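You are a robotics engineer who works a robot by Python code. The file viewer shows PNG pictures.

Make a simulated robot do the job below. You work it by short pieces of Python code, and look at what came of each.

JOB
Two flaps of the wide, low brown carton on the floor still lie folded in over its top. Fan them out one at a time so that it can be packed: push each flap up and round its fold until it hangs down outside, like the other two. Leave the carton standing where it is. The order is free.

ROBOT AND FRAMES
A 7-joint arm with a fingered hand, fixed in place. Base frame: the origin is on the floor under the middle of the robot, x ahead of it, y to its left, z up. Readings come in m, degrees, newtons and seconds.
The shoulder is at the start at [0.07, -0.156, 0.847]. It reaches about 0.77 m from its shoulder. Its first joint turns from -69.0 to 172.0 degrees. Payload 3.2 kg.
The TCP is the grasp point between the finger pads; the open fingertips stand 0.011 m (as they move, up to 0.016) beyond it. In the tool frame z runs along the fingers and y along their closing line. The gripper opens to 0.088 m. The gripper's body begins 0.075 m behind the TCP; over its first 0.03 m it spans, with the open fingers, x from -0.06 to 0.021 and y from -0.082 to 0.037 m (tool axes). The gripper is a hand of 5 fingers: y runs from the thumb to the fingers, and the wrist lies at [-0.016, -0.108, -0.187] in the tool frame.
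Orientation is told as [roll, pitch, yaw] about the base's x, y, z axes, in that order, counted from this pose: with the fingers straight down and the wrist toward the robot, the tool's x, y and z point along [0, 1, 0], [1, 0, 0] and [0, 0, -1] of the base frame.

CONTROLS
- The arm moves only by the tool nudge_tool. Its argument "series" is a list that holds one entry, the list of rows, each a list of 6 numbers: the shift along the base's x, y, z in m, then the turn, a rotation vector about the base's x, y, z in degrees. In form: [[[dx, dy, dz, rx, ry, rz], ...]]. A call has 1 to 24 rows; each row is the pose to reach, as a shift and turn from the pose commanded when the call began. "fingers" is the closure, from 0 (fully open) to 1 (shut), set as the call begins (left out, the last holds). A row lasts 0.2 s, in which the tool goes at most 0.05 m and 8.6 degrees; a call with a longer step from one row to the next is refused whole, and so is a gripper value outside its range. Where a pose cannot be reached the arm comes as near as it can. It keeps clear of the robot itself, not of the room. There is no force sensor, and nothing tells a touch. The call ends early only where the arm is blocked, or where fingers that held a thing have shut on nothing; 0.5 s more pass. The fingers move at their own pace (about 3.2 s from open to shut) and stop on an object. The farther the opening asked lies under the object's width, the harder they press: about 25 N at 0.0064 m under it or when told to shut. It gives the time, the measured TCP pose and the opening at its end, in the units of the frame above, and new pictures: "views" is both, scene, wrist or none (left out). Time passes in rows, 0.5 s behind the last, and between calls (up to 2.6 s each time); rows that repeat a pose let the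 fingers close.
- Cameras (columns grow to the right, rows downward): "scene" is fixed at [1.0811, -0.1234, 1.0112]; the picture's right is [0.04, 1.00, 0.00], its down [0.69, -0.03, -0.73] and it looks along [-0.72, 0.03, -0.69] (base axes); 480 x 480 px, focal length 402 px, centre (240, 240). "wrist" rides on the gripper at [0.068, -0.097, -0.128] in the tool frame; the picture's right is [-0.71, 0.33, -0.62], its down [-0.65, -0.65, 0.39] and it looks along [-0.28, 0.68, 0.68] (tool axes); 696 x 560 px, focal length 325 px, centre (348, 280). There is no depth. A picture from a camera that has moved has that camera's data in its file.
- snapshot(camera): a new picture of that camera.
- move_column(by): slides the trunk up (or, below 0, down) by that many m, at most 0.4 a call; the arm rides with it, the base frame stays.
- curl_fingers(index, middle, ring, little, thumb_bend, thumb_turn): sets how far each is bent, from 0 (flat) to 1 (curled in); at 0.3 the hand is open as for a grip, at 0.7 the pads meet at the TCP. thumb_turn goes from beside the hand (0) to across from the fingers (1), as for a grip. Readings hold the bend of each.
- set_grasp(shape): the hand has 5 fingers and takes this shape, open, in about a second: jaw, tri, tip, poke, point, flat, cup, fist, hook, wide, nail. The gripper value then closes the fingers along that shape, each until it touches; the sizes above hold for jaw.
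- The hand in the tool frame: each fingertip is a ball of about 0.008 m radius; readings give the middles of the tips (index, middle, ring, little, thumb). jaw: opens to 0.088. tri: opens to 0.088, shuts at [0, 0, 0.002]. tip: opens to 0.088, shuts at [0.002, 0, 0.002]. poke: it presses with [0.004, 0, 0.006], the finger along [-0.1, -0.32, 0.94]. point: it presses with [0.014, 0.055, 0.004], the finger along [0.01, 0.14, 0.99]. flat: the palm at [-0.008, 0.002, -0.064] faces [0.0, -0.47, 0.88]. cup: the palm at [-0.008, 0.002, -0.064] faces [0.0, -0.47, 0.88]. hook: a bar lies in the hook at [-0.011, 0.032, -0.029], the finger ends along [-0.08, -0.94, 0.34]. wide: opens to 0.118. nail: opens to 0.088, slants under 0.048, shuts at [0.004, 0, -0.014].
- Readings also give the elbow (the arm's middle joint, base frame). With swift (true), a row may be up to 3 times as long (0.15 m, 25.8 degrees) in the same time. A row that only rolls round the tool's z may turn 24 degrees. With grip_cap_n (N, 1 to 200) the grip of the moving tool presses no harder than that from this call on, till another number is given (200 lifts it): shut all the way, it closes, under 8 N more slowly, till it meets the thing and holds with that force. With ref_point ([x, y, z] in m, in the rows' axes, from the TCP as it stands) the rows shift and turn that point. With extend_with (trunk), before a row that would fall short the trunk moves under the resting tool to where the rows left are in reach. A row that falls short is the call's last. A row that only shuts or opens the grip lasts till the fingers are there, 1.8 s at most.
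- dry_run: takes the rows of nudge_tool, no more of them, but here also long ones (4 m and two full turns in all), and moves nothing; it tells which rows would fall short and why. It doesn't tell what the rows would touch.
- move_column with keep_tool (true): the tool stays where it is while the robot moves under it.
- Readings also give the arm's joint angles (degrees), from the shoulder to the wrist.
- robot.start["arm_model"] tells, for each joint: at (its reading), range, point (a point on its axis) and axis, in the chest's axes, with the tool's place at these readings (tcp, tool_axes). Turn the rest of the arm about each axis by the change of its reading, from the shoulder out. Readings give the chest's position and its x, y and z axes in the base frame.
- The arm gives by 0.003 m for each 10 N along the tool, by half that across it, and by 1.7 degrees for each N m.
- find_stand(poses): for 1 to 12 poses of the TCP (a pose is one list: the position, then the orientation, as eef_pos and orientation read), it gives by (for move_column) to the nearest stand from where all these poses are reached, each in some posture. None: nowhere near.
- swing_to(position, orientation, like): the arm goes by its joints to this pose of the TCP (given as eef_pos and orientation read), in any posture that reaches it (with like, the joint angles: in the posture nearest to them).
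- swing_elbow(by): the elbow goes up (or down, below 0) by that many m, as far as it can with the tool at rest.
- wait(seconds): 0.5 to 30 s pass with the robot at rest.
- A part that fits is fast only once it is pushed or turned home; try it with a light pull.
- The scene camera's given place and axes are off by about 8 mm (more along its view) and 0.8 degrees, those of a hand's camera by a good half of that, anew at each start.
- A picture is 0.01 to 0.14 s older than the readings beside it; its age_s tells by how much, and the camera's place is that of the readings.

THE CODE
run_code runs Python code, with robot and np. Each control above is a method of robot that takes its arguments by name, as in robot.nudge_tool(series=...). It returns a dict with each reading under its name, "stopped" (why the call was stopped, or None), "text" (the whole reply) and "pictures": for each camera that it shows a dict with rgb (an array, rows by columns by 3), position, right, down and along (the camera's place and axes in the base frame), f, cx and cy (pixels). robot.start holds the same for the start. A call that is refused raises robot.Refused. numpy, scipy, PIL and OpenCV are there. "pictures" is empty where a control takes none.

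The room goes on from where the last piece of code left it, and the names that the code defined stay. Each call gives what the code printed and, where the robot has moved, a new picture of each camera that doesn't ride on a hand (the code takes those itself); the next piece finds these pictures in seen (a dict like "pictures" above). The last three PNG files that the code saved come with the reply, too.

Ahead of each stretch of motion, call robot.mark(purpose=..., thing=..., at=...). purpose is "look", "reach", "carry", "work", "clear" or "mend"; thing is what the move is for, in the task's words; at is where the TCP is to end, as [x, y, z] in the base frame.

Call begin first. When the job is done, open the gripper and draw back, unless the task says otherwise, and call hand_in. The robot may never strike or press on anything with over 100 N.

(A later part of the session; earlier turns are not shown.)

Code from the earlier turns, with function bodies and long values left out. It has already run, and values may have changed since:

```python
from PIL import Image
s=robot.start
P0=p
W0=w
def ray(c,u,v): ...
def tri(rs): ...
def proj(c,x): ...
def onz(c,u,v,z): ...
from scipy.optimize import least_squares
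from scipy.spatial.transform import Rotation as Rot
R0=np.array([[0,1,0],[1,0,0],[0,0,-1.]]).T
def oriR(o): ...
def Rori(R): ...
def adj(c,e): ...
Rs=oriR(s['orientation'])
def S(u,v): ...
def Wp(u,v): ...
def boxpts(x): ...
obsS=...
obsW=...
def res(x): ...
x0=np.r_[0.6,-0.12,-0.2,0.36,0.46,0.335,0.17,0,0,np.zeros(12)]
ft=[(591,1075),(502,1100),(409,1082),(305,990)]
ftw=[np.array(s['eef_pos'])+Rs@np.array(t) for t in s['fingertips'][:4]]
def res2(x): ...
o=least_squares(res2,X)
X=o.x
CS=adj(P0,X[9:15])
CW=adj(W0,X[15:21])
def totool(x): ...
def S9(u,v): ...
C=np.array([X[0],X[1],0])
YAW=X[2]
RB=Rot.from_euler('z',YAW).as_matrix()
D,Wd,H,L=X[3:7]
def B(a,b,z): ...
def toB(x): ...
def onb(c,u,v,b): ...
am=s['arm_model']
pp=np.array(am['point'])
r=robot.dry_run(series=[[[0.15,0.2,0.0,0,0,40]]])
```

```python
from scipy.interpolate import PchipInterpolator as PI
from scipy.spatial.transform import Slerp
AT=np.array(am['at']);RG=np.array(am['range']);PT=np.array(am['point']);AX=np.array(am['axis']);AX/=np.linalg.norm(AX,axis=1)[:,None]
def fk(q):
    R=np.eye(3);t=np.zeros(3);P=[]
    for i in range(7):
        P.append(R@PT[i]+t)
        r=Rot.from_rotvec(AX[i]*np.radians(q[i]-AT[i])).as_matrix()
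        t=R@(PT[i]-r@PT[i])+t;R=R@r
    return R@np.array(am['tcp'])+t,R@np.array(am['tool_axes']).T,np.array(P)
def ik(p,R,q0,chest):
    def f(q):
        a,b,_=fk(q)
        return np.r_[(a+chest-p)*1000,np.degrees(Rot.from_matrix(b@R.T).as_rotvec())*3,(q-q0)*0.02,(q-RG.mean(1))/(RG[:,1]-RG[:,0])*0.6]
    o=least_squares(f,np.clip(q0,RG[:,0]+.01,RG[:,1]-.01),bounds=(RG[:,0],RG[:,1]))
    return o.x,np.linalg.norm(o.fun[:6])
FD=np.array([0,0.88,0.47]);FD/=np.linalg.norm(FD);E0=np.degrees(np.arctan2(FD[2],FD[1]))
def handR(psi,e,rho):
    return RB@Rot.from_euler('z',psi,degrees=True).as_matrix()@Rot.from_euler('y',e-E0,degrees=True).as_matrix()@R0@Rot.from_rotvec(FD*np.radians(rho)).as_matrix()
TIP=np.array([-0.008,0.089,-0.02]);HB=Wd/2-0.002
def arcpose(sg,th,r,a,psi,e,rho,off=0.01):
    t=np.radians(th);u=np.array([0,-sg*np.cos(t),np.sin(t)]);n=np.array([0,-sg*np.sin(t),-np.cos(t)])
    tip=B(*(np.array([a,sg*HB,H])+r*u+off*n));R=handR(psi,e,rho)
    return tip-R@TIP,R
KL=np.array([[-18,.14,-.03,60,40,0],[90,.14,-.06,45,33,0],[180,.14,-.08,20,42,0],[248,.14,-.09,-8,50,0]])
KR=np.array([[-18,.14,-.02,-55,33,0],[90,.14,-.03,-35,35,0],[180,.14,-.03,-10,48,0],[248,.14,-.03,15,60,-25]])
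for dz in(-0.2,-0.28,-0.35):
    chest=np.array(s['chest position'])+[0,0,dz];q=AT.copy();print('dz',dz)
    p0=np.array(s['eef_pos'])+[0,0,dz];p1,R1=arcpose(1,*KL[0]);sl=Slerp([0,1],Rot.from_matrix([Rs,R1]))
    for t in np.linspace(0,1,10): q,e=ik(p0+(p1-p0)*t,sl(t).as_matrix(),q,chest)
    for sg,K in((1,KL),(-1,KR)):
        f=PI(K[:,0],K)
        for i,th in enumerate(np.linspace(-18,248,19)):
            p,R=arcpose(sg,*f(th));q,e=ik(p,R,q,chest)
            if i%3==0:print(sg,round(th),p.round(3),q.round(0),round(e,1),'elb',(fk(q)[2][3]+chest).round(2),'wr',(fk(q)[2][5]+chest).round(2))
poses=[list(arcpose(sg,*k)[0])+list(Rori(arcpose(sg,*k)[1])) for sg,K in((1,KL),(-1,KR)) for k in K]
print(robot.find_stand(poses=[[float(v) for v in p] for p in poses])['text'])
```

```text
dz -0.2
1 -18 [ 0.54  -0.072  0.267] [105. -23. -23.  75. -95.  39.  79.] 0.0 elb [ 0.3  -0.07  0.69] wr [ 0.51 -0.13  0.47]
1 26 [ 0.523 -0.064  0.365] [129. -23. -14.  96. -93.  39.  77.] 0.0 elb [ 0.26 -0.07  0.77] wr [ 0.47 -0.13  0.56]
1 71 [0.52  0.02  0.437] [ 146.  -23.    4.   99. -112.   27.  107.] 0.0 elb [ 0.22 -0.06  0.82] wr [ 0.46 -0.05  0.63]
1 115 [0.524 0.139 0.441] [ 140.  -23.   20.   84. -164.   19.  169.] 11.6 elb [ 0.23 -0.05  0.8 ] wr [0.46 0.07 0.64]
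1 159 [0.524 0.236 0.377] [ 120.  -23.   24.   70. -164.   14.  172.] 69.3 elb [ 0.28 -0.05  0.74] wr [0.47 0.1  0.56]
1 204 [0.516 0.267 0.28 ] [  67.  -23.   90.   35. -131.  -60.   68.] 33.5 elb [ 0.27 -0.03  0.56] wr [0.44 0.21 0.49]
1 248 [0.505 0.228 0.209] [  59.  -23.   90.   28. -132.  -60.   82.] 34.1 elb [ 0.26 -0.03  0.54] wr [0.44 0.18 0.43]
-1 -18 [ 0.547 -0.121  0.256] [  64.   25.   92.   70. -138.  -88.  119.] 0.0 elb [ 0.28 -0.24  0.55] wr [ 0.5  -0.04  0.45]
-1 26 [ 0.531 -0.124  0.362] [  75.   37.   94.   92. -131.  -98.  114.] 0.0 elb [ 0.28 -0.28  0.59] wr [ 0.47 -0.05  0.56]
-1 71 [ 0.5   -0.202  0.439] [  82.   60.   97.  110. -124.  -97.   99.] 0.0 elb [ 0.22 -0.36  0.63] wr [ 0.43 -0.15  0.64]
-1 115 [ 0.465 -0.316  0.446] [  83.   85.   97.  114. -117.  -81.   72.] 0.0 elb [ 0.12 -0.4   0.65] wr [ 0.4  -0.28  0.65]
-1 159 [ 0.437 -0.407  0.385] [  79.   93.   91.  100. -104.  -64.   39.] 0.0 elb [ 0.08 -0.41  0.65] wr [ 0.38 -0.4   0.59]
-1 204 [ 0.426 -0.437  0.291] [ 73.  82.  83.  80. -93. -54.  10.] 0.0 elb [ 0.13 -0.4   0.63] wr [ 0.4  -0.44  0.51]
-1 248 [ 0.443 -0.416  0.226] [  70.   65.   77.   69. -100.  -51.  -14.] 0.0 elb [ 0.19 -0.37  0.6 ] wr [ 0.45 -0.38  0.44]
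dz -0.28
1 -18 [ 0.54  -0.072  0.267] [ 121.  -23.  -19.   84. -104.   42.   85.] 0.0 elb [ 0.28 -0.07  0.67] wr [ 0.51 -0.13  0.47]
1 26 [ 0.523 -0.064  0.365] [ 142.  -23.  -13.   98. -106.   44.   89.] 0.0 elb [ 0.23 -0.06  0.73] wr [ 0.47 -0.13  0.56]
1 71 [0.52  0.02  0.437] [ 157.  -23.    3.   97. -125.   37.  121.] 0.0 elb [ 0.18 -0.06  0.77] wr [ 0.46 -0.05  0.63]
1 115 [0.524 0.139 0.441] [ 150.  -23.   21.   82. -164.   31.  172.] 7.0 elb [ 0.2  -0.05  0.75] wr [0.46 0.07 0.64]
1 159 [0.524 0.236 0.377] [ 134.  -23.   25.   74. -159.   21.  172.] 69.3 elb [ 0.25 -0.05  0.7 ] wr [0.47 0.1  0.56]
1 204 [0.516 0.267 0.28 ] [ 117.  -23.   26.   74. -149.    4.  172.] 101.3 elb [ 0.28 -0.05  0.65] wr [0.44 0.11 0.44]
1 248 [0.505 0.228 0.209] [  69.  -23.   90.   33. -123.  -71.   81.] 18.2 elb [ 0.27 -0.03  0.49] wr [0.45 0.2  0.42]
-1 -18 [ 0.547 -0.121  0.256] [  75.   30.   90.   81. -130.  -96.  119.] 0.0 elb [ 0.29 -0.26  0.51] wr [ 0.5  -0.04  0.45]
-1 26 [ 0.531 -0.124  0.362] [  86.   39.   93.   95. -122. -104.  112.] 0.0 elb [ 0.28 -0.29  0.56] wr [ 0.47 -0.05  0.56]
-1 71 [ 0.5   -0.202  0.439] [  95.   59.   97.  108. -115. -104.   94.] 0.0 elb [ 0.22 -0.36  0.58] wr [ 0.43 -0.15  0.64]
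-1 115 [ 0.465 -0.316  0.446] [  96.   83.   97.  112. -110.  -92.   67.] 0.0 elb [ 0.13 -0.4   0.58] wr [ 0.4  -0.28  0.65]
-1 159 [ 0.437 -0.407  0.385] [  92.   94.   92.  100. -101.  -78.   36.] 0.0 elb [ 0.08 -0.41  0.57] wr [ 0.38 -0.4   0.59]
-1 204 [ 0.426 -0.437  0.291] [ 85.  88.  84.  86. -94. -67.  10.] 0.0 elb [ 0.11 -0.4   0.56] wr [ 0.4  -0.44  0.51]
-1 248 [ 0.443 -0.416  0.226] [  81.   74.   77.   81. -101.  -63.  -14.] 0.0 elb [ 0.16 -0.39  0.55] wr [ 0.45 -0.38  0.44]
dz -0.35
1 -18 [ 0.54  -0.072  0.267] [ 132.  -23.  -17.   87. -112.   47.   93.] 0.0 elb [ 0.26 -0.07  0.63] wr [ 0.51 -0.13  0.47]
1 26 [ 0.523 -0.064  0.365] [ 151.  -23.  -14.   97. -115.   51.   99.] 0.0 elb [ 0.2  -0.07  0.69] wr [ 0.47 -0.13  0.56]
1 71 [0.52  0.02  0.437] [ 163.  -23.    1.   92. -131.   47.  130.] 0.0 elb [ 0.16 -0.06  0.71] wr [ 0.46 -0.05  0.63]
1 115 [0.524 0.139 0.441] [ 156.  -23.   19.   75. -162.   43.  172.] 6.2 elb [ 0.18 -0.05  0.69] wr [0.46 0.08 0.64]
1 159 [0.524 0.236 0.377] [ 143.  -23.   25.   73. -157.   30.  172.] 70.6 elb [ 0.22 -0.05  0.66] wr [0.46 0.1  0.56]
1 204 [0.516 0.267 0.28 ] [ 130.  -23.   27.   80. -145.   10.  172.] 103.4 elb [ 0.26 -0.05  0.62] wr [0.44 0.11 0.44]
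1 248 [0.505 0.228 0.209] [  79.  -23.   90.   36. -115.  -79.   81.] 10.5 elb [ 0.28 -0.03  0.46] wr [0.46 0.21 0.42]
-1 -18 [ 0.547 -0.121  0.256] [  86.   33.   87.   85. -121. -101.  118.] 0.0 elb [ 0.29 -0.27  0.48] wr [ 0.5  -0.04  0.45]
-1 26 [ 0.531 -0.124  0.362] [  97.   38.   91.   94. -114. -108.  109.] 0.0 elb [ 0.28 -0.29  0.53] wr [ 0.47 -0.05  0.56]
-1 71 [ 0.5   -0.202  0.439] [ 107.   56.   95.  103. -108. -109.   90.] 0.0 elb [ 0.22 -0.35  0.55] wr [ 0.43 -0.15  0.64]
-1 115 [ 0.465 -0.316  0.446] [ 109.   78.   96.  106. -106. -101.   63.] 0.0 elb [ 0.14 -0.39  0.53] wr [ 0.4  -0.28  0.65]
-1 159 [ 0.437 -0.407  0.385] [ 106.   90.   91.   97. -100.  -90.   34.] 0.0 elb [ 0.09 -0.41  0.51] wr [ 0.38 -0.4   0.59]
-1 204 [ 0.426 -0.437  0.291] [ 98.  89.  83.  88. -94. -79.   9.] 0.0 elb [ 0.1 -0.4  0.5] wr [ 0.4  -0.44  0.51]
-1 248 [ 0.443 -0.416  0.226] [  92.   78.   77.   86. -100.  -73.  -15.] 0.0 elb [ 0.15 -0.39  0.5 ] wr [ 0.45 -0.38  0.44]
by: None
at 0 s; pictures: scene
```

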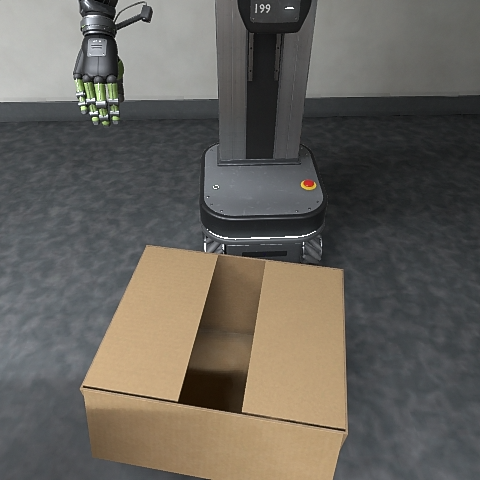

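```python
import time
def rotm(ax,ang):
    K=np.array([[0,-ax[2],ax[1]],[ax[2],0,-ax[0]],[-ax[1],ax[0],0]])
    return np.eye(3)+np.sin(ang)[:,None,None]*K+(1-np.cos(ang))[:,None,None]*(K@K)
TA=np.array(am['tool_axes']).T;TC=np.array(am['tcp']);CH0=np.array(s['chest position'])
def fkv(Q,dz):
    N=len(Q);R=np.tile(np.eye(3),(N,1,1));t=np.tile(CH0+[0,0,dz],(N,1));P=[]
    for i in range(7):
        P.append(R@PT[i]+t);r=rotm(AX[i],np.radians(Q[:,i]-AT[i]))
        t=np.einsum('nij,nj->ni',R,PT[i]-r@PT[i])+t;R=R@r
    return R@TC+t,R@TA,np.stack(P,1)
def makehand(tips):
    tips=np.array(tips);sp=[list(t)+[.008] for t in tips[:4]]
    mcp=np.array([[.012,.022,-.08],[-.009,.022,-.08],[-.03,.018,-.084],[-.05,.013,-.09]])
    for t,m in zip(tips[:4],mcp):
        for f in(.2,.4,.6,.8,1.): sp.append(list(t+(m-t)*f)+[.008+.005*f])
    tb=np.array([.005,-.035,-.105])
    for f in(0,.25,.5,.75,1.): sp.append(list(tips[4]+(tb-tips[4])*f)+[.009+.015*f])
    for x in(0,-.02,-.04):
        sp+= [[x,.005,-.092,.022],[x,-.018,-.105,.024]]
    sp+=[[-.016,-.045,-.115,.04],[-.016,-.075,-.143,.045],[-.016,-.108,-.187,.05],[.068,-.1,-.135,.028],[.04,-.085,-.135,.015]]
    return np.array(sp)
HAND=makehand([[.016,.083,-.024],[-.009,.089,-.02],[-.032,.086,-.024],[-.055,.072,-.042],[.038,.0,-.04]])
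def sdbox(P,c,h,R=None):
    d=P-c
    if R is not None: d=np.einsum('nkj,nji->nki',d,R)
    d=np.abs(d)-h
    return np.linalg.norm(np.maximum(d,0),axis=-1)+np.minimum(d.max(-1),0)
def flapframe(sg,th):
    t=np.radians(th);z=0*t
    u=np.stack([z,-sg*np.cos(t),np.sin(t)],1);n=np.stack([z,-sg*np.sin(t),-np.cos(t)],1)
    return np.stack([np.stack([z+1,z,z],1),u,n],2)
def sdflap(P,sg,th):
    F=flapframe(sg,th);c=np.array([0,sg*HB,H])+F[:,:,1]*L/2
    return sdbox(P,c[:,None,:],np.array([D/2-.005,L/2,.002]),F)
def sdstatic(P):
    ds=[sdbox(P,np.array([sa*D/2,0,H/2]),np.array([.003,Wd/2,H/2])) for sa in(1,-1)]+[sdbox(P,np.array([0,sb*HB,H/2]),np.array([D/2,.003,H/2])) for sb in(1,-1)]
    t=np.radians(19);u=np.array([-np.sin(t),0,-np.cos(t)]);F=np.stack([[0,1,0],u,np.cross([0,1,0],u)],1)
    ds.append(sdbox(P,np.array([-D/2,0,H])+u*L/2,np.array([Wd/2,L/2,.003]),np.tile(F,(len(P),1,1))))
    return np.min(ds,0)
def spheres(p,R,J=None):
    P=p[:,None,:]+np.einsum('nij,kj->nki',R,HAND[:,:3]);rad=HAND[:,3]
    if J is not None:
        fa=np.stack([J[:,5]+(J[:,3]-J[:,5])*f for f in(.2,.4,.6,.8,1)],1)
        P=np.concatenate([P,fa],1);rad=np.r_[rad,[.05]*5]
    return (P-C)@RB,rad
def arcres(Q,dz,sg,th,thother,rt,full=False):
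    p,R,J=fkv(Q,dz);P,rad=spheres(p,R,J);F=flapframe(sg,th)
    loc=np.einsum('nkj,nji->nki',P[:,:4]-np.array([0,sg*HB,H]),F)
    w=np.exp(-(loc[:,:,2]-loc[:,:,2].min(1,keepdims=True))/.003);w/=w.sum(1,keepdims=True)
    c=(loc*w[:,:,None]).sum(1)
    df=sdflap(P,sg,th)-rad;do=np.minimum(sdflap(P,-sg,th*0+thother),sdstatic(P))-rad
    mg=np.r_[[0]*4,[0.001,.003,.006,.009,.012]*4,[.018]*(len(rad)-24)]
    r=[(c[:,2]-.01)*1000,(c[:,1]-rt)*250,np.maximum(np.abs(c[:,0])-.125,0)*1000,c[:,0]*8,
       (np.maximum(mg-df,0)[:,4:]*500).ravel(),(np.maximum(.022-do,0)*500).ravel(),
       (np.maximum(RG[:,0]+JM-Q,0)*1).ravel(),(np.maximum(Q-RG[:,1]+JM2,0)*1).ravel(),
       (np.diff(Q,axis=0)*.12).ravel(),(np.diff(Q,2,axis=0)*.15).ravel(),(np.diff(R,axis=0)*14).ravel(),(np.diff(R,2,axis=0)*30).ravel(),np.diff(c[:,0])*200]
    if full: return p,R,J,c,df,do,w
    return np.concatenate(r)
JM=np.array([10,8,10,35,15,12,15]);JM2=np.array([12,10,10,8,15,12,15])
def describe(R):
    f=RB.T@R@FD;psi=np.degrees(np.arctan2(f[1],f[0]));e=np.degrees(np.arcsin(-f[2]))
    rho=np.degrees(Rot.from_matrix(handR(psi,e,0).T@R).as_rotvec()@FD)
    return np.array([psi,e,rho])
def solve(sg,dz,thother,Q0,th,rt,show=True,nfev=60):
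    o=least_squares(lambda x:arcres(x.reshape(-1,7),dz,sg,th,thother,rt),Q0.ravel(),max_nfev=nfev)
    Q=o.x.reshape(-1,7);p,R,J,c,df,do,w=arcres(Q,dz,sg,th,thother,rt,True)
    print('sg',sg,'dz',dz,'cost',o.cost)
    if show:
        for i in range(len(th)): print(int(th[i]),Q[i].round(0),describe(R[i]).round(0),c[i].round(3),w[i].argmax(),round(df[i,4:].min(),3),round(do[i].min(),3),J[i,5].round(2))
    return Q
TH=np.linspace(0,250,11)
t0=time.time();sol={}
for dz in(-0.25,-0.35):
    ch=CH0+[0,0,dz]
    Q0=np.array([ik(*arcpose(1,t,.135,-.1,60-t*.15,25,0),np.array([110,-15,20,80,-110,10,90.]),ch)[0] for t in TH])
    sol[1,dz]=solve(1,dz,0,Q0,TH,.14)
    print(time.time()-t0)
```

```text
sg 1 dz -0.25 cost 163.33734338080387
0 [ 133.   21.   13.  115. -118.    7.   94.] [47. 35. 25.] [-0.119  0.143  0.007] 0 -0.006 0.022 [ 0.4  -0.14  0.48]
25 [ 144.   25.   10.  121. -118.    9.   95.] [46. 30. 26.] [-0.118  0.156  0.012] 0 -0.005 0.073 [ 0.38 -0.16  0.53]
50 [ 147.   24.   18.  122. -114.    4.   98.] [45. 26. 27.] [-0.118  0.141  0.01 ] 0 0.001 0.108 [ 0.38 -0.12  0.56]
75 [ 144.   22.   29.  119. -110.   -2.  101.] [44. 23. 28.] [-0.118  0.139  0.01 ] 0 0.007 0.122 [ 0.39 -0.07  0.58]
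100 [ 135.   18.   40.  112. -108.  -11.  102.] [44. 23. 29.] [-0.118  0.139  0.01 ] 0 0.011 0.111 [ 0.4  -0.01  0.58]
125 [ 123.   11.   51.  101. -108.  -20.  102.] [43. 23. 30.] [-0.119  0.14   0.01 ] 0 0.013 0.099 [0.4  0.05 0.57]
150 [ 109.    3.   61.   88. -110.  -30.  100.] [41. 25. 30.] [-0.119  0.14   0.01 ] 1 0.012 0.09 [0.4  0.12 0.54]
175 [  93.   -7.   68.   73. -115.  -37.   96.] [39. 27. 30.] [-0.121  0.142  0.01 ] 2 0.01 0.083 [0.4  0.17 0.5 ]
200 [  78.  -15.   74.   56. -123.  -42.   90.] [35. 30. 29.] [-0.125  0.134  0.01 ] 3 0.005 0.061 [0.4  0.2  0.45]
225 [  67.  -17.   80.   48. -131.  -47.   87.] [28. 34. 26.] [-0.125  0.127  0.01 ] 3 0.003 0.042 [0.4  0.2  0.41]
250 [  60.  -19.   86.   43. -139.  -55.   87.] [17. 38. 19.] [-0.127  0.127  0.015] 3 0.005 0.019 [0.4  0.2  0.39]
3.26802659034729
sg 1 dz -0.35 cost 140.29436260467253
0 [ 148.   12.    6.  110. -141.   27.  123.] [52. 34. 26.] [-0.092  0.142  0.007] 0 -0.006 0.022 [ 0.43 -0.16  0.48]
25 [ 157.   18.    4.  113. -139.   30.  122.] [51. 27. 28.] [-0.091  0.155  0.011] 0 -0.004 0.071 [ 0.42 -0.18  0.52]
50 [ 159.   18.   11.  114. -134.   25.  124.] [50. 21. 31.] [-0.093  0.139  0.01 ] 0 0.003 0.111 [ 0.42 -0.14  0.54]
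75 [ 158.   16.   20.  113. -126.   18.  126.] [49. 17. 32.] [-0.096  0.139  0.01 ] 0 0.009 0.12 [ 0.41 -0.09  0.55]
100 [ 152.   12.   31.  110. -119.    7.  126.] [46. 15. 34.] [-0.101  0.139  0.01 ] 0 0.012 0.107 [ 0.41 -0.03  0.55]
125 [ 143.    7.   43.  103. -113.   -5.  124.] [43. 15. 35.] [-0.105  0.14   0.01 ] 0 0.013 0.093 [0.4  0.04 0.54]
150 [ 130.   -0.   54.   93. -109.  -19.  119.] [40. 17. 36.] [-0.11  0.14  0.01] 1 0.011 0.089 [0.39 0.11 0.51]
175 [ 114.   -8.   62.   79. -110.  -32.  114.] [36. 21. 36.] [-0.115  0.141  0.01 ] 2 0.008 0.074 [0.39 0.17 0.48]
200 [  97.  -15.   69.   65. -114.  -42.  107.] [31. 26. 34.] [-0.122  0.135  0.01 ] 3 0.005 0.066 [0.4  0.21 0.43]
225 [  85.  -17.   76.   58. -120.  -52.  103.] [23. 32. 30.] [-0.125  0.134  0.01 ] 3 0.003 0.051 [0.4  0.22 0.4 ]
250 [  77.  -17.   81.   54. -124.  -63.  101.] [11. 38. 23.] [-0.125  0.136  0.013] 3 0.004 0.027 [0.41 0.22 0.38]
6.408046722412109
at 0 s; pictures: none, as the robot has not moved
```

```python
p,R,J=fkv(sol[1,-0.35],-0.35);print(p[0])
robot.mark(purpose='reach',thing='left flap of the carton',at=[float(v) for v in p[0]])
r=robot.set_grasp(shape='flat');print(r['text'])
P1=robot.snapshot(camera='scene')['pictures']['scene'];W1=robot.snapshot(camera='wrist')['pictures']['wrist']
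HAND=makehand(r['fingertips']);RD=r
from PIL import ImageDraw
def overlay(c,img,pw,rad,box,k,name):
    im=Image.fromarray(img).crop(box).resize(((box[2]-box[0])*k,(box[3]-box[1])*k),Image.BICUBIC);d=ImageDraw.Draw(im)
    for x,rr in zip(pw,rad):
        z=(x-c['position'])@c['along']
        if z<0.05: continue
        u=(proj(c,x)-box[:2])*k;q=rr*c['f']/z*k
        d.ellipse([u[0]-q,u[1]-q,u[0]+q,u[1]+q],outline='red')
    im.save(name)
pw=np.array(r['eef_pos'])+HAND[:,:3]@oriR(r['orientation']).T
overlay(CS,P1['rgb'],pw,HAND[:,3],(50,0,170,140),9,'scene.png')
overlay(adj(W1,X[15:21]),W1['rgb'],pw,HAND[:,3],(0,0,696,560),2,'wrist.png')
```

```text
[ 0.4687 -0.0489  0.298 ]
time: 0.9
eef_pos: [0.2947, -0.3331, 0.6181]
orientation: [0.2, 0.2, 0.1]
grip_width: 0.0
shape: flat
bend: [0.02, 0.05, 0.04, 0.02, 0.84, 0.07]
fingertips: [[0.0118, 0.0775, -0.0194], [-0.0117, 0.0847, -0.0139], [-0.0341, 0.078, -0.0193], [-0.0565, 0.0609, -0.0314], [0.0466, 0.0381, -0.0392]]
joint angles: [135.8, -9.2, -60.3, 143.9, -71.8, 66.6, 43.8]
elbow: [0.2534, -0.138, 1.0173]
trunk travel left (down, up): [-0.472, 0.368]
chest position: [-0.001, -0.0018, 0.8477]
chest axes: [[1.0, 0.0, -0.0003], [0.0, 1.0, 0.0013], [0.0003, -0.0013, 1.0]]
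at 1 s; pictures: scene, scene.png, wrist.png
```

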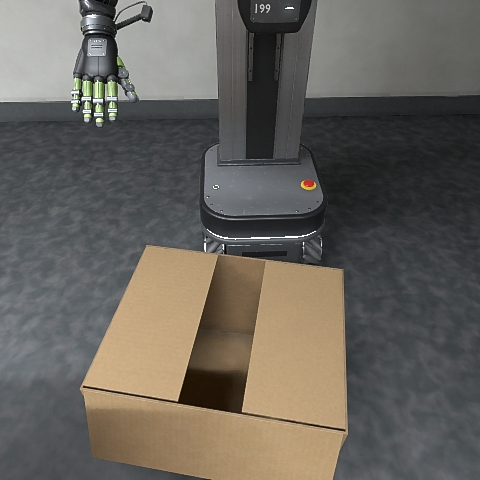

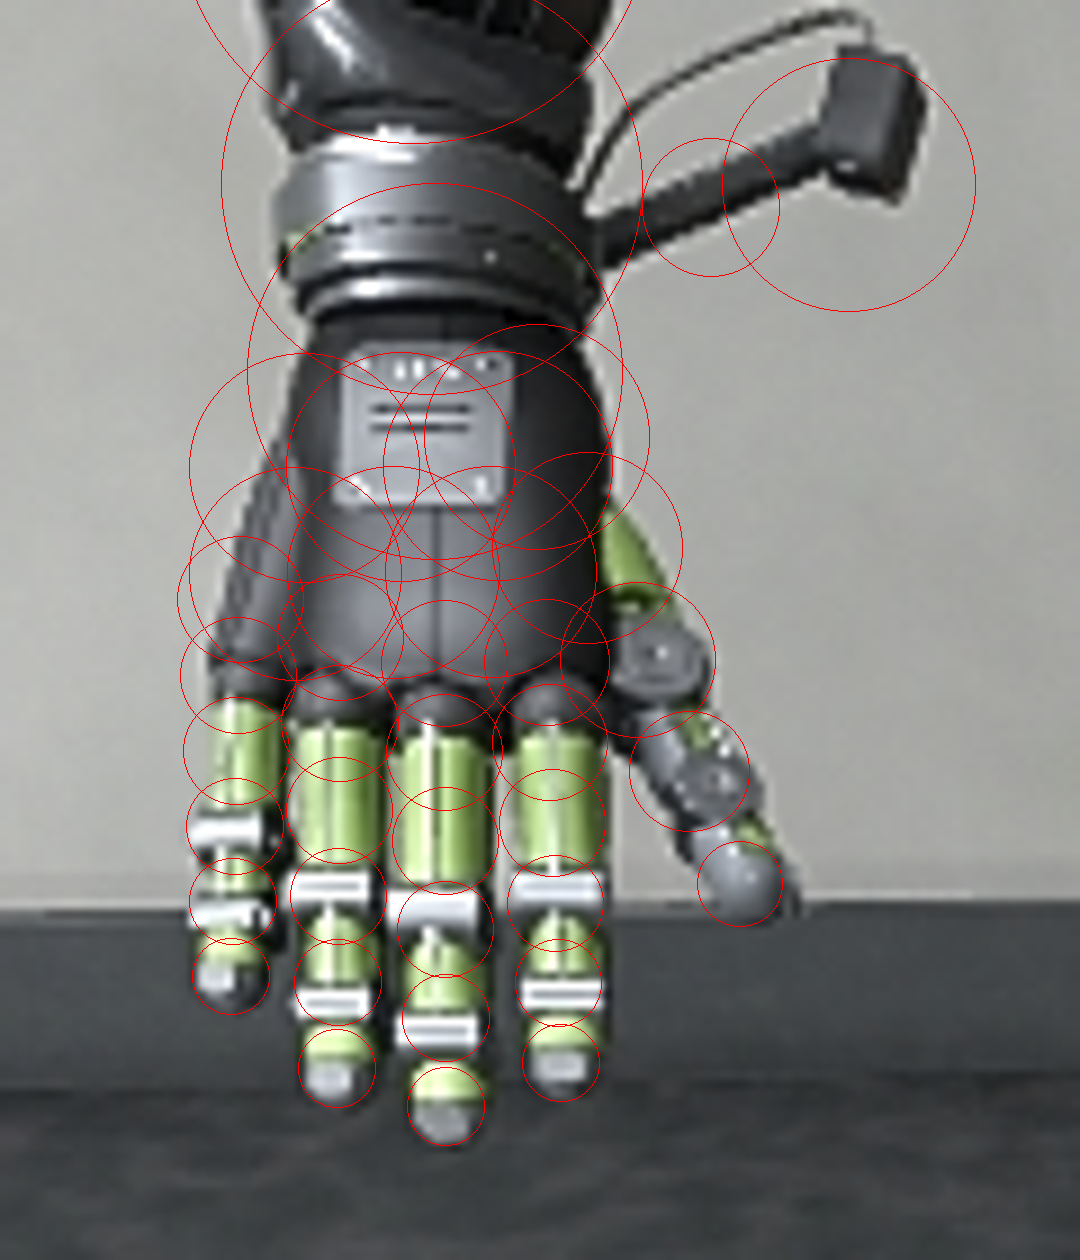

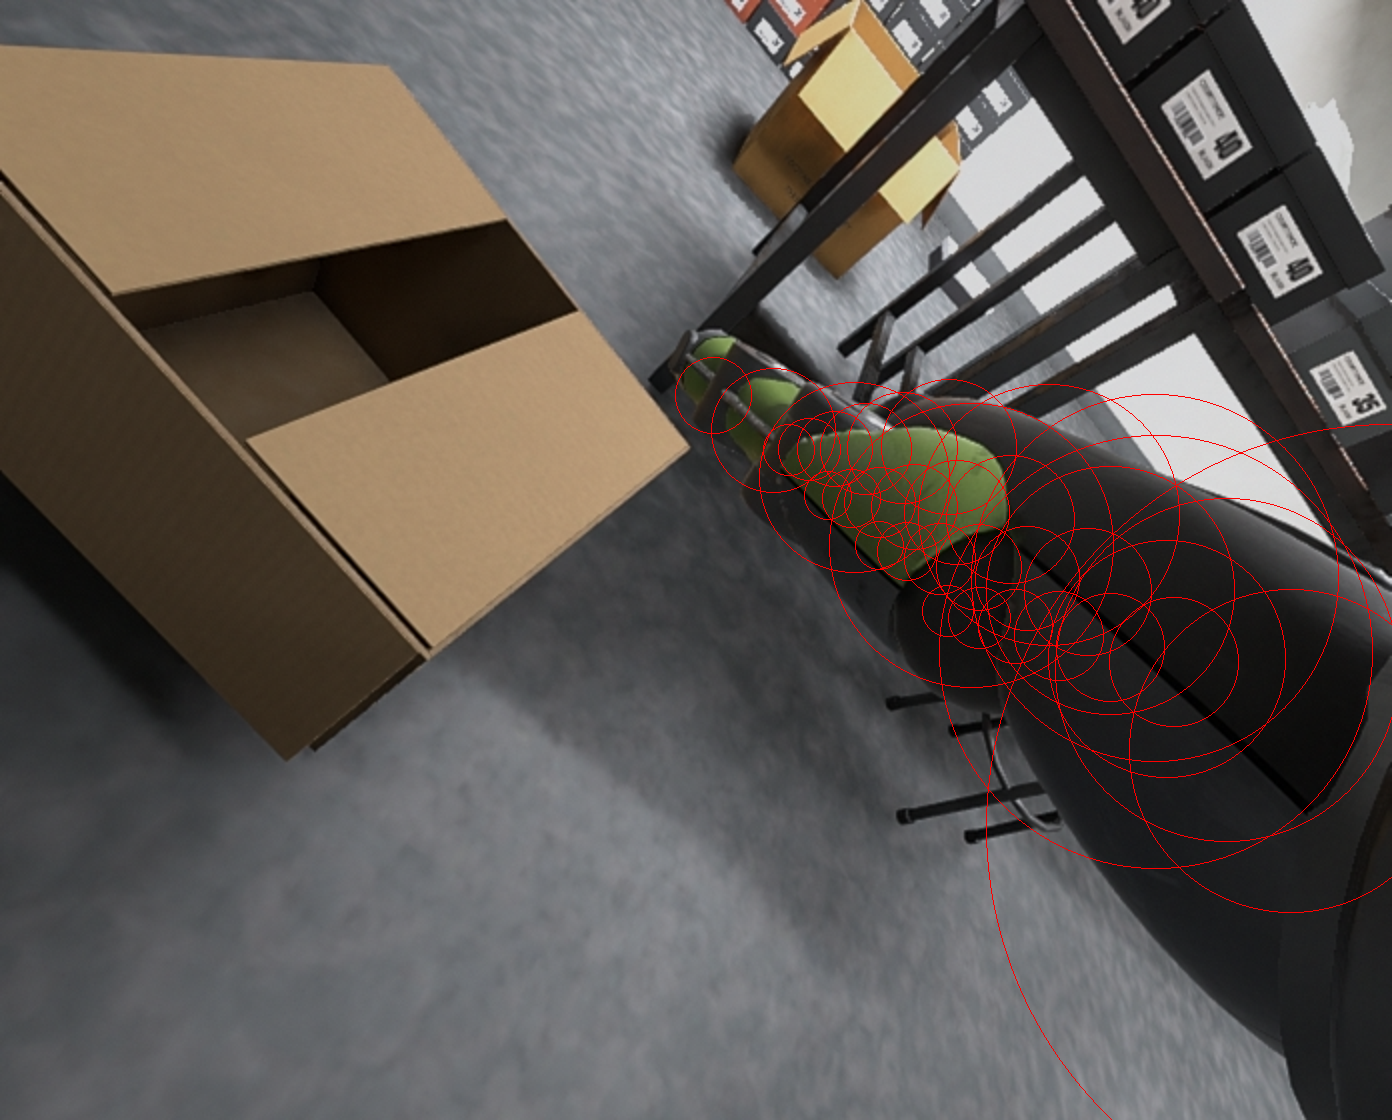

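```python
def makehand(tips):
    tips=np.array(tips);sp=[list(t)+[.008] for t in tips[:4]]
    mcp=np.array([[.012,.024,-.073],[-.009,.024,-.073],[-.031,.021,-.075],[-.05,.017,-.078]])
    for t,m in zip(tips[:4],mcp):
        for f in np.linspace(.1,1,10): sp.append(list(t+(m-t)*f)+[.008+.005*f])
    tb=np.array([.005,-.035,-.105]);tt=tips[4]+[.002,.003,0]
    for f in np.linspace(0,1,8): sp.append(list(tt+(tb-tt)*f)+[.011+.012*f])
    for x in(0,-.02,-.038):
        sp+= [[x,.008,-.084,.02],[x,-.015,-.1,.024]]
    sp+=[[-.016,-.045,-.115,.036],[-.016,-.075,-.143,.04],[-.016,-.108,-.187,.05],[.071,-.104,-.138,.028],[.04,-.085,-.135,.015]]
    return np.array(sp)
HAND=makehand(RD['fingertips']);NF=44
TIP=HAND[1,:3].copy();FD=np.array([0,.716,.698]);FD/=np.linalg.norm(FD);E0=np.degrees(np.arctan2(FD[2],FD[1]))
def arcres(Q,dz,sg,th,thother,rt,full=False):
    p,R,J=fkv(Q,dz);P,rad=spheres(p,R,J);F=flapframe(sg,th)
    loc=np.einsum('nkj,nji->nki',P[:,:4]-np.array([0,sg*HB,H]),F)
    w=np.exp(-(loc[:,:,2]-loc[:,:,2].min(1,keepdims=True))/.003)
    w[th<60]=[0,1,0,0];w/=w.sum(1,keepdims=True)
    c=(loc*w[:,:,None]).sum(1)
    df=sdflap(P,sg,th)-rad;do=np.minimum(sdflap(P,-sg,th*0+thother),sdstatic(P))-rad
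    fb=(R@FD)@RB;fl=np.einsum('nj,nji->ni',fb,F)
    slope=np.degrees(np.arctan2(fl[:,2],-fl[:,1]))
    mg=np.r_[[0]*NF,[.016]*(len(rad)-NF)]
    r=[df[:,:NF].min(1)*1000,np.maximum(.01-loc[:,:,2],0).ravel()*1000,(c[:,1]-rt)*300,np.maximum(np.abs(c[:,0])-.12,0)*1000,c[:,0]*8,
       np.maximum(slope-SL,0)*.6*(th<60),
       (np.maximum(mg-df,0)[:,4:]*500).ravel(),(np.maximum(np.where(th<10,.03,.022)[:,None]-do,0)*500).ravel(),
       (np.maximum(RG[:,0]+JM-Q,0)*1).ravel(),(np.maximum(Q-RG[:,1]+JM2,0)*1).ravel(),
       (np.diff(Q,axis=0)*.12).ravel(),(np.diff(Q,2,axis=0)*.15).ravel(),(np.diff(R,axis=0)*14).ravel(),(np.diff(R,2,axis=0)*30).ravel(),np.diff(c[:,0])*200]
    if full: return p,R,J,np.c_[c,slope],df,do,w
    return np.concatenate(r)
SL=36
for dz in(-0.28,-0.36):
    ch=CH0+[0,0,dz]
    Q0=np.array([ik(*arcpose(1,t,.14,-.08,60-t*.15,38+max(0,t-150)*.15,15,.01+max(0,40-t)*.0008),np.array([130,5,20,100,-120,10,110.]),ch)[0] for t in TH])
    sol[1,dz]=solve(1,dz,0,Q0,TH,.142,nfev=100)
    Q0=np.array([ik(*arcpose(-1,t,.14,-.03,-55+t*.25,35+max(0,t-100)*.2,-15,.01+max(0,40-t)*.0008),np.array([110,60,70,100,-100,-70,90.]),ch)[0] for t in TH])
    sol[-1,dz]=solve(-1,dz,250,Q0,TH,.142,nfev=100)
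```

```text
sg 1 dz -0.28 cost 188.6582959847113
0 [ 133.   17.    6.  106. -113.   37.  152.] [ 71.  42. 104.] [-0.092  0.155  0.031 43.51 ] 1 -0.008 0.022 [ 0.43 -0.18  0.46]
25 [ 142.   18.    5.  111. -113.   37.  152.] [69. 40. 99.] [-0.094  0.144  0.044 16.45 ] 1 -0.0 0.046 [ 0.42 -0.18  0.5 ]
50 [ 152.   15.    9.  114. -112.   35.  157.] [67. 37. 94.] [ -0.096   0.14    0.03  -10.639] 1 0.001 0.081 [ 0.42 -0.14  0.56]
75 [ 152.   11.   19.  113. -108.   27.  157.] [65. 35. 90.] [ -0.099   0.148   0.01  -36.862] 0 0.004 0.102 [ 0.42 -0.09  0.58]
100 [ 147.    8.   30.  107. -105.   15.  156.] [62. 34. 85.] [ -0.103   0.142   0.011 -62.419] 0 0.006 0.101 [ 0.42 -0.02  0.59]
125 [ 137.    3.   42.   98. -104.    3.  153.] [59. 33. 81.] [ -0.106   0.142   0.011 -87.478] 1 0.007 0.096 [0.42 0.05 0.58]
150 [ 121.   -4.   52.   84. -108.  -11.  147.] [55. 33. 76.] [  -0.111    0.143    0.011 -111.552] 2 0.006 0.102 [0.42 0.12 0.55]
175 [ 103.  -12.   60.   67. -115.  -22.  139.] [50. 33. 72.] [  -0.118    0.139    0.011 -134.602] 3 0.004 0.096 [0.43 0.17 0.5 ]
200 [  87.  -16.   66.   57. -127.  -30.  135.] [44. 35. 66.] [  -0.12     0.139    0.01  -154.821] 3 0.002 0.069 [0.42 0.2  0.44]
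225 [  76.  -16.   70.   53. -140.  -38.  133.] [36. 37. 59.] [  -0.12     0.139    0.011 -172.429] 3 0.001 0.046 [0.41 0.2  0.39]
250 [  68.  -15.   72.   52. -149.  -46.  134.] [26. 39. 50.] [ -0.121   0.141   0.02  171.667] 3 0.004 0.023 [0.39 0.19 0.36]
sg -1 dz -0.28 cost 39.29194789686893
0 [  76.    9.   82.   51. -139.  -92.  142.] [-59.  34.  24.] [ 0.015  0.144  0.043 38.436] 1 -0.0 0.068 [0.54 0.01 0.41]
25 [  85.   17.   88.   60. -133.  -99.  138.] [-59.  40.  26.] [ 0.019  0.142  0.025 19.117] 1 0.0 0.133 [ 0.55 -0.01  0.51]
50 [  91.   26.   94.   67. -128. -103.  132.] [-59.  45.  27.] [ 0.022  0.142  0.012 -0.366] 1 0.0 0.132 [ 0.55 -0.06  0.6 ]
75 [  94.   36.   99.   69. -124. -103.  125.] [-59.  51.  29.] [  0.022   0.142   0.011 -19.857] 1 0.002 0.131 [ 0.55 -0.14  0.65]
100 [  94.   45.  103.   69. -120. -101.  118.] [-57.  56.  32.] [  0.023   0.142   0.011 -39.384] 1 0.005 0.134 [ 0.54 -0.22  0.67]
125 [  92.   53.  106.   67. -116.  -97.  111.] [-54.  61.  36.] [  0.023   0.142   0.011 -58.935] 1 0.007 0.132 [ 0.53 -0.29  0.66]
150 [  86.   58.  109.   64. -112.  -90.  105.] [-49.  66.  42.] [  0.022   0.142   0.011 -78.49 ] 1 0.008 0.131 [ 0.52 -0.36  0.63]
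175 [  79.   60.  111.   59. -106.  -82.  100.] [-40.  70.  52.] [  0.021   0.142   0.011 -98.004] 1 0.008 0.125 [ 0.51 -0.4   0.58]
200 [  72.   59.  112.   54. -101.  -75.   96.] [-26.  74.  66.] [   0.019    0.142    0.011 -117.398] 1 0.007 0.107 [ 0.51 -0.42  0.53]
225 [ 66.  56. 114.  49. -95. -69.  93.] [-6. 75. 87.] [   0.018    0.142    0.011 -136.584] 1 0.005 0.068 [ 0.51 -0.42  0.47]
250 [ 62.  50. 115.  45. -91. -64.  92.] [ 16.  75. 110.] [   0.016    0.141    0.011 -155.548] 2 0.003 0.021 [ 0.52 -0.4   0.44]
sg 1 dz -0.36 cost 219.42592581472445
0 [ 140.   16.    4.   95. -149.   57.  128.] [93. 45. 59.] [-0.116  0.155  0.028 44.805] 1 -0.008 0.023 [ 0.48 -0.2   0.47]
25 [ 148.   23.    5.   98. -149.   58.  132.] [90. 38. 59.] [-0.115  0.154  0.036 13.132] 1 -0.001 0.056 [ 0.47 -0.22  0.51]
50 [ 153.   26.   12.  101. -149.   53.  140.] [86. 33. 58.] [ -0.114   0.144   0.027 -17.19 ] 1 0.002 0.102 [ 0.46 -0.19  0.55]
75 [ 150.   25.   24.  100. -148.   42.  147.] [80. 29. 57.] [ -0.116   0.149   0.011 -45.943] 0 0.005 0.12 [ 0.46 -0.13  0.56]
100 [ 145.   22.   34.  101. -146.   27.  151.] [75. 26. 55.] [ -0.116   0.142   0.01  -73.206] 0 0.007 0.105 [ 0.45 -0.06  0.56]
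125 [ 139.   15.   44.  100. -143.   10.  151.] [68. 24. 52.] [ -0.115   0.142   0.011 -99.299] 1 0.007 0.094 [0.43 0.01 0.54]
150 [ 129.    4.   52.   93. -139.   -6.  149.] [61. 23. 50.] [  -0.116    0.143    0.011 -124.082] 2 0.006 0.09 [0.41 0.09 0.5 ]
175 [ 117.   -9.   56.   81. -137.  -20.  145.] [53. 23. 47.] [  -0.119    0.139    0.011 -147.506] 3 0.003 0.075 [0.4  0.16 0.45]
200 [ 103.  -15.   58.   73. -142.  -33.  142.] [44. 24. 44.] [  -0.12     0.141    0.01  -167.545] 3 0.001 0.06 [0.39 0.19 0.4 ]
225 [  93.  -16.   60.   70. -146.  -44.  141.] [35. 26. 40.] [ -0.121   0.14    0.015 175.044] 3 0.003 0.047 [0.37 0.2  0.35]
250 [  86.  -16.   60.   69. -149.  -53.  141.] [26. 27. 35.] [ -0.121   0.141   0.025 159.706] 3 0.003 0.023 [0.36 0.2  0.32]
sg -1 dz -0.36 cost 33.99300063199422
0 [  90.    4.   71.   41. -119.  -94.  133.] [-65.  35.  18.] [ 0.029  0.144  0.042 38.135] 1 -0.0 0.075 [0.57 0.01 0.42]
25 [  99.    8.   76.   44. -114. -100.  128.] [-65.  41.  20.] [ 0.031  0.142  0.025 18.707] 1 -0.0 0.119 [ 0.58 -0.01  0.52]
50 [ 107.   15.   80.   46. -110. -103.  121.] [-65.  46.  22.] [ 0.033  0.142  0.012 -0.829] 1 0.0 0.133 [ 0.58 -0.07  0.6 ]
75 [ 111.   23.   83.   46. -108. -103.  115.] [-64.  52.  24.] [  0.033   0.142   0.011 -20.336] 1 0.002 0.131 [ 0.57 -0.14  0.65]
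100 [ 113.   31.   84.   45. -106. -102.  108.] [-62.  57.  27.] [  0.033   0.142   0.011 -39.832] 1 0.005 0.133 [ 0.56 -0.22  0.67]
125 [ 112.   39.   86.   44. -104.  -99.  102.] [-60.  62.  31.] [  0.033   0.142   0.011 -59.314] 1 0.007 0.133 [ 0.55 -0.29  0.67]
150 [ 108.   46.   87.   42. -101.  -95.   97.] [-55.  67.  37.] [  0.033   0.142   0.011 -78.782] 1 0.008 0.131 [ 0.54 -0.36  0.63]
175 [102.  50.  89.  40. -96. -89.  94.] [-47.  72.  46.] [  0.032   0.142   0.011 -98.214] 1 0.008 0.125 [ 0.53 -0.41  0.59]
200 [ 95.  52.  91.  39. -90. -83.  92.] [-32.  76.  62.] [   0.031    0.142    0.011 -117.558] 1 0.007 0.107 [ 0.53 -0.43  0.53]
225 [ 87.  51.  93.  38. -85. -77.  92.] [-8. 78. 86.] [   0.031    0.142    0.011 -136.764] 1 0.005 0.069 [ 0.54 -0.42  0.48]
250 [ 82.  48.  96.  37. -80. -73.  92.] [ 19.  77. 113.] [   0.029    0.141    0.011 -155.848] 2 0.003 0.021 [ 0.55 -0.4   0.44]
at 1 s; pictures: none, as the robot has not moved
```

```python
def clear(p,R,thL,thR):
    P,rad=spheres(np.array([p]),np.array([R]))
    return (sdflap(P,1,np.array([thL*1.]))-rad)[0],(sdflap(P,-1,np.array([thR*1.]))-rad)[0],(sdstatic(P)-rad)[0]
def tippose(a,b,z,psi,e,rho):
    R=handR(psi,e,rho);return B(a,b,z)-R@TIP,R
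for sg in(1,-1):
  for psi in(55,70,85):
    for e in(25,32,40):
        out=[]
        for rho in(-30,-15,0,15):
            for z in np.arange(H-.012,H-.1,-.001):
                p,R=tippose(-.02,sg*(HB-.148),z,sg*psi,e,sg*rho);d=clear(p,R,0,0)
                m,ot=(d[0],d[1]) if sg>0 else (d[1],d[0])
                if m.min()>.007:break
            out.append((sg*rho,round(H-z,3),int(m.argmin()),round(ot.min(),3),int(ot.argmin()),round(d[2].min(),3)))
        print(sg*psi,e,round(np.degrees(np.arctan(np.tan(np.radians(e))/np.sin(np.radians(psi))))),' | '.join(' '.join(map(str,o)) for o in out))
```

```text
55 25 30 -30 0.043 27 -0.024 58 -0.024 | -15 0.041 11 -0.024 58 -0.008 | 0 0.048 11 -0.03 58 -0.005 | 15 0.056 46 -0.029 59 -0.002
55 32 37 -30 0.05 28 -0.011 58 -0.019 | -15 0.051 12 -0.014 58 -0.005 | 0 0.059 12 -0.021 58 0.005 | 15 0.068 47 -0.022 58 0.012
55 40 46 -30 0.059 29 -0.004 61 -0.005 | -15 0.066 13 -0.005 58 0.002 | 0 0.074 13 -0.01 58 0.011 | 15 0.082 48 -0.012 58 0.019
70 25 26 -30 0.048 34 -0.029 58 0.003 | -15 0.037 27 -0.03 61 -0.013 | 0 0.04 9 -0.025 58 -0.012 | 15 0.049 45 -0.035 58 -0.002
70 32 34 -30 0.054 35 -0.027 61 0.004 | -15 0.043 19 -0.009 61 -0.0 | 0 0.048 10 -0.015 58 0.006 | 15 0.057 45 -0.024 58 0.016
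70 40 42 -30 0.063 37 -0.011 61 0.012 | -15 0.052 20 0.003 58 0.019 | 0 0.06 11 -0.006 58 0.023 | 15 0.07 46 -0.016 58 0.03
85 25 25 -30 0.052 35 -0.033 58 0.038 | -15 0.04 35 -0.027 61 0.042 | 0 0.035 18 -0.02 58 0.032 | 15 0.042 44 -0.028 58 0.031
85 32 32 -30 0.06 37 -0.024 51 0.056 | -15 0.046 36 -0.012 61 0.044 | 0 0.042 8 -0.009 58 0.041 | 15 0.049 9 -0.016 58 0.044
85 40 40 -30 0.07 38 -0.018 61 0.062 | -15 0.056 37 -0.002 58 0.053 | 0 0.051 9 0.002 58 0.055 | 15 0.06 10 -0.007 58 0.057
-55 25 30 30 0.044 7 -0.028 58 0.009 | 15 0.04 30 -0.023 58 0.012 | 0 0.051 41 -0.026 61 0.002 | -15 0.063 42 -0.034 59 -0.009
-55 32 37 30 0.05 8 -0.014 58 0.032 | 15 0.05 42 -0.013 58 0.028 | 0 0.064 43 -0.019 58 0.017 | -15 0.076 43 -0.024 59 0.008
-55 40 46 30 0.06 10 -0.0 58 0.047 | 15 0.067 43 -0.005 58 0.039 | 0 0.08 56 -0.009 58 0.028 | -15 0.09 56 -0.026 61 0.021
-70 25 26 30 0.044 7 -0.029 58 0.045 | 15 0.037 7 -0.023 58 0.047 | 0 0.04 38 -0.025 58 0.044 | -15 0.052 38 -0.036 58 0.035
-70 32 34 30 0.051 8 -0.018 58 0.062 | 15 0.043 7 -0.01 58 0.066 | 0 0.049 39 -0.016 58 0.06 | -15 0.062 40 -0.028 61 0.049
-70 40 42 30 0.061 9 -0.007 58 0.078 | 15 0.052 20 0.001 58 0.077 | 0 0.062 40 -0.008 58 0.071 | -15 0.076 42 -0.018 58 0.061
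-85 25 25 30 0.054 44 -0.037 58 0.033 | 15 0.04 7 -0.026 58 0.042 | 0 0.035 18 -0.02 58 0.046 | -15 0.044 36 -0.028 58 0.042
-85 32 32 30 0.061 44 -0.028 58 0.057 | 15 0.046 8 -0.013 58 0.067 | 0 0.041 28 -0.008 58 0.072 | -15 0.052 37 -0.018 61 0.055
-85 40 40 30 0.068 45 -0.015 58 0.087 | 15 0.056 9 -0.003 58 0.096 | 0 0.05 29 0.003 58 0.093 | -15 0.063 39 -0.008 58 0.071
at 1 s; pictures: none, as the robot has not moved
```

```python
def solve2(sg,dz,thother,Q0,th,rt,first,nfev=100):
    p1,R1=first
    def f(x):
        Q=x.reshape(-1,7);p,R,J=fkv(Q[:1],dz)
        return np.r_[arcres(Q,dz,sg,th,thother,rt),(R[0]-R1).ravel()*100,(toB(p[0])-toB(p1))[0]*500]
    o=least_squares(f,Q0.ravel(),max_nfev=nfev)
    Q=o.x.reshape(-1,7);p,R,J,c,df,do,w=arcres(Q,dz,sg,th,thother,rt,True)
    print('sg',sg,'dz',dz,'cost',o.cost)
    for i in range(len(th)): print(int(th[i]),Q[i].round(0),describe(R[i]).round(0),c[i].round(3),w[i].argmax(),round(df[i,:NF].min(),3),round(df[i,NF:].min(),3),round(do[i].min(),3),J[i,3].round(2))
    return Q
def rows_from(p0,R0_,ps,Rs_):
    return [[float(v) for v in np.r_[p-p0,np.degrees(Rot.from_matrix(R@R0_.T).as_rotvec())]] for p,R in zip(ps,Rs_)]
pc=np.array(RD['eef_pos']);Rc=oriR(RD['orientation'])
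for dz in(-0.3,-0.36):
    ch=CH0+[0,0,dz];SL=54
    Q0=np.array([ik(*arcpose(1,t,.14,-.04-t*.0003,65-t*.18,50-t*.05,-10+t*.15,.01+max(0,50-t)*.001),np.array([130,5,20,100,-120,10,110.]),ch)[0] for t in TH])
    sol[1,dz]=solve2(1,dz,0,Q0,TH,np.where(TH<10,.148,.142),tippose(-.05,.08,.26,65,50,-10))
    SL=46
    Q0=np.array([ik(*arcpose(-1,t,.14,-.03,-55+t*.25,35+max(0,t-100)*.2,20+t*.2,.01+max(0,40-t)*.0008),np.array([110,60,70,100,-100,-70,90.]),ch)[0] for t in TH])
    sol[-1,dz]=solve2(-1,dz,250,Q0,TH,.142,tippose(-.02,-.08,.26,-48,36,28))
    pl,Rl,_=fkv(sol[1,dz],0);pr,Rr,_=fkv(sol[-1,dz],0)
    i1=[0,2,3,4,5,6,7,8,9,10];i2=[0,2,3,4,5,6,8,10]
    ps=[pl[0]+[0,-.04,.08]]+list(pl[i1])+[pl[-1]+[0,0,.17],pr[0]+[0,.1,.1]]+list(pr[i2])
    Rr_=[Rl[0]]+list(Rl[i1])+[Rl[-1],Rr[0]]+list(Rr[i2])
    print(robot.dry_run(series=[rows_from(pc,Rc,ps,Rr_)])['text'])
```

```text
sg 1 dz -0.3 cost 866.2952352928341
0 [ 129.   12.    7.   92. -145.   23.   78.] [ 65.  50. -11.] [-0.052  0.156  0.057 53.083] 1 0.001 0.008 0.023 [ 0.28 -0.2   0.68]
25 [ 139.   10.    6.   95. -147.   31.   86.] [68. 49. -8.] [-0.058  0.132  0.042 25.67 ] 1 0.003 0.011 0.052 [ 0.25 -0.19  0.72]
50 [ 149.    7.    7.   94. -149.   40.   96.] [71. 46. -6.] [-0.065  0.149  0.015 -2.394] 1 0.002 0.008 0.122 [ 0.22 -0.18  0.75]
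75 [ 148.    2.   13.   89. -147.   38.  105.] [70. 43. -3.] [ -0.077   0.143   0.011 -30.354] 0 0.0 0.015 0.132 [ 0.22 -0.16  0.74]
100 [ 147.   -2.   20.   88. -146.   31.  114.] [67. 39. -0.] [ -0.084   0.142   0.01  -58.378] 0 -0.0 0.021 0.132 [ 0.23 -0.14  0.74]
125 [ 142.   -7.   27.   87. -144.   19.  120.] [64. 36.  2.] [ -0.093   0.142   0.01  -86.565] 0 0.0 0.021 0.126 [ 0.24 -0.11  0.73]
150 [ 133.  -10.   34.   86. -142.    3.  122.] [60. 32.  4.] [  -0.102    0.142    0.011 -114.499] 1 -0.0 0.018 0.101 [ 0.26 -0.1   0.7 ]
175 [ 118.  -12.   41.   83. -143.  -15.  119.] [55. 29.  6.] [  -0.109    0.144    0.011 -141.329] 1 -0.0 0.017 0.051 [ 0.29 -0.09  0.64]
200 [  99.  -18.   48.   73. -147.  -33.  116.] [47. 26.  6.] [  -0.12     0.132    0.012 -166.438] 3 0.002 0.01 0.044 [ 0.3  -0.06  0.57]
225 [  85.  -21.   45.   66. -155.  -46.  123.] [36. 25.  4.] [ -0.128   0.134  -0.006 172.722] 3 -0.009 -0.003 0.025 [ 0.29 -0.05  0.51]
250 [  73.  -23.   44.   56. -153.  -55.  122.] [23. 25.  2.] [ -0.128   0.153  -0.003 160.511] 3 -0.007 0.001 0.004 [ 0.27 -0.04  0.47]
sg -1 dz -0.3 cost 42.244679041406854
0 [  81.   25.   80.   83. -138.  -96.  149.] [-48.  36.  28.] [-0.02   0.153  0.039 44.315] 1 -0.0 0.013 0.039 [ 0.3  -0.23  0.51]
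25 [  88.   31.   87.   89. -131. -100.  144.] [-48.  41.  31.] [-0.017  0.142  0.029 24.282] 1 -0.0 0.016 0.098 [ 0.3  -0.26  0.54]
50 [  94.   40.   94.   93. -124. -103.  138.] [-47.  45.  34.] [-0.015  0.142  0.015  4.078] 1 0.0 0.025 0.129 [ 0.28 -0.3   0.56]
75 [  97.   49.   98.   92. -119. -101.  129.] [-45.  50.  38.] [ -0.015   0.142   0.011 -16.103] 1 -0.0 0.033 0.13 [ 0.25 -0.33  0.57]
100 [  98.   59.  101.   91. -115.  -98.  122.] [-43.  54.  42.] [ -0.014   0.142   0.01  -36.235] 2 -0.0 0.047 0.133 [ 0.22 -0.36  0.57]
125 [  96.   68.  102.   89. -110.  -92.  114.] [-39.  58.  48.] [ -0.013   0.142   0.01  -56.353] 2 -0.0 0.061 0.132 [ 0.19 -0.38  0.57]
150 [  91.   74.  102.   85. -105.  -85.  108.] [-34.  62.  54.] [ -0.013   0.142   0.01  -76.424] 2 -0.0 0.067 0.131 [ 0.16 -0.39  0.56]
175 [  85.   77.  101.   81. -100.  -75.  104.] [-26.  66.  63.] [ -0.014   0.142   0.01  -96.389] 2 -0.0 0.064 0.127 [ 0.15 -0.39  0.55]
200 [ 78.  77.  99.  77. -93. -66. 101.] [-16.  69.  74.] [  -0.014    0.142    0.01  -116.161] 2 0.0 0.053 0.108 [ 0.15 -0.39  0.54]
225 [ 72.  74.  98.  74. -88. -59. 100.] [-2. 70. 89.] [  -0.015    0.142    0.011 -135.652] 2 0.0 0.036 0.068 [ 0.16 -0.39  0.52]
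250 [ 68.  69.  97.  72. -83. -53. 100.] [ 14.  70. 106.] [  -0.015    0.142    0.011 -154.85 ] 2 0.0 0.016 0.021 [ 0.18 -0.38  0.51]
every row is in reach
fingertips at the last pose, as now bent (base frame): [[0.58, -0.404, 0.504], [0.562, -0.399, 0.488], [0.538, -0.393, 0.488], [0.511, -0.385, 0.502], [0.599, -0.399, 0.556]]
sg 1 dz -0.36 cost 729.7535429760102
0 [ 139.   11.    5.   96. -149.   29.   86.] [ 65.  50. -10.] [-0.052  0.158  0.052 52.556] 1 0.002 0.008 0.026 [ 0.25 -0.2   0.66]
25 [ 149.   15.    7.   99. -149.   32.   87.] [ 67.  42. -10.] [-0.058  0.14   0.031 19.662] 1 0.002 0.01 0.055 [ 0.22 -0.22  0.68]
50 [ 155.   16.   12.  100. -148.   33.   92.] [68. 35. -8.] [ -0.066   0.142   0.012 -12.432] 1 0.001 0.011 0.108 [ 0.2  -0.22  0.69]
75 [ 153.   14.   19.   97. -146.   29.   99.] [67. 30. -5.] [ -0.076   0.142   0.011 -42.549] 0 0.0 0.018 0.132 [ 0.2  -0.21  0.69]
100 [ 149.   11.   27.   96. -143.   20.  105.] [65. 27. -1.] [ -0.084   0.142   0.011 -71.039] 0 -0.0 0.02 0.132 [ 0.22 -0.19  0.69]
125 [ 142.    6.   36.   94. -142.    7.  111.] [62. 24.  3.] [ -0.093   0.142   0.01  -98.03 ] 0 0.0 0.016 0.12 [ 0.24 -0.17  0.67]
150 [ 132.    1.   44.   92. -142.   -7.  114.] [58. 23.  6.] [  -0.102    0.142    0.011 -123.474] 1 0.001 0.013 0.089 [ 0.27 -0.14  0.64]
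175 [ 119.   -5.   51.   88. -144.  -24.  116.] [52. 22.  8.] [  -0.11     0.145    0.011 -147.584] 1 0.0 0.016 0.04 [ 0.29 -0.11  0.59]
200 [ 104.  -16.   53.   77. -147.  -39.  118.] [44. 21.  8.] [  -0.121    0.134    0.013 -170.932] 3 0.002 0.008 0.052 [ 0.3  -0.07  0.53]
225 [  93.  -19.   49.   74. -154.  -52.  125.] [34. 20.  6.] [ -0.127   0.135  -0.006 168.233] 3 -0.007 -0.001 0.029 [ 0.3  -0.05  0.48]
250 [  82.  -21.   49.   66. -153.  -63.  124.] [21. 21.  3.] [ -0.127   0.152  -0.004 157.333] 3 -0.006 0.002 0.006 [ 0.29 -0.05  0.44]
sg -1 dz -0.36 cost 39.42724461686051
0 [  94.   26.   74.   87. -127.  -97.  149.] [-48.  36.  28.] [-0.02   0.153  0.039 44.295] 1 -0.0 0.013 0.039 [ 0.3  -0.24  0.5 ]
25 [ 101.   31.   81.   90. -121. -101.  144.] [-47.  40.  31.] [-0.018  0.142  0.029 24.138] 1 -0.0 0.016 0.097 [ 0.29 -0.26  0.53]
50 [ 107.   40.   86.   92. -115. -103.  136.] [-46.  44.  35.] [-0.016  0.142  0.015  3.897] 1 0.0 0.024 0.129 [ 0.27 -0.29  0.55]
75 [ 111.   48.   89.   89. -112. -102.  127.] [-43.  48.  40.] [ -0.017   0.142   0.011 -16.26 ] 1 -0.0 0.032 0.13 [ 0.24 -0.32  0.56]
100 [ 113.   57.   91.   88. -108.  -99.  120.] [-40.  53.  45.] [ -0.016   0.142   0.011 -36.31 ] 2 -0.0 0.046 0.132 [ 0.21 -0.35  0.55]
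125 [ 112.   66.   91.   86. -105.  -94.  112.] [-36.  56.  50.] [ -0.015   0.142   0.011 -56.307] 2 0.0 0.059 0.132 [ 0.19 -0.37  0.54]
150 [ 109.   73.   90.   83. -101.  -88.  106.] [-31.  60.  57.] [ -0.015   0.142   0.011 -76.244] 2 -0.0 0.069 0.131 [ 0.16 -0.39  0.52]
175 [104.  78.  88.  81. -97. -79. 103.] [-23.  64.  66.] [ -0.015   0.142   0.011 -96.084] 2 -0.0 0.066 0.127 [ 0.15 -0.39  0.51]
200 [ 98.  79.  86.  80. -91. -71. 101.] [-13.  66.  76.] [  -0.015    0.142    0.011 -115.765] 2 -0.0 0.055 0.108 [ 0.14 -0.4   0.5 ]
225 [ 92.  78.  84.  79. -85. -62. 101.] [-1. 68. 90.] [  -0.016    0.142    0.011 -135.221] 2 0.0 0.037 0.068 [ 0.15 -0.39  0.49]
250 [ 87.  74.  82.  79. -80. -56. 102.] [ 14.  68. 105.] [  -0.016    0.142    0.011 -154.444] 2 0.0 0.016 0.021 [ 0.16 -0.39  0.48]
would fall short: row 7 (row 7: the arm would meet the robot's body; short by 0.007 m and 1.0 degrees; another posture of the arm reaches the last pose; with extend_with the robot looks for a place from which the rows are in reach)
fingertips at the last pose, as now bent (base frame): [[0.578, -0.403, 0.565], [0.561, -0.399, 0.548], [0.537, -0.393, 0.548], [0.51, -0.386, 0.56], [0.595, -0.398, 0.618]]
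at 1 s; pictures: scene
```

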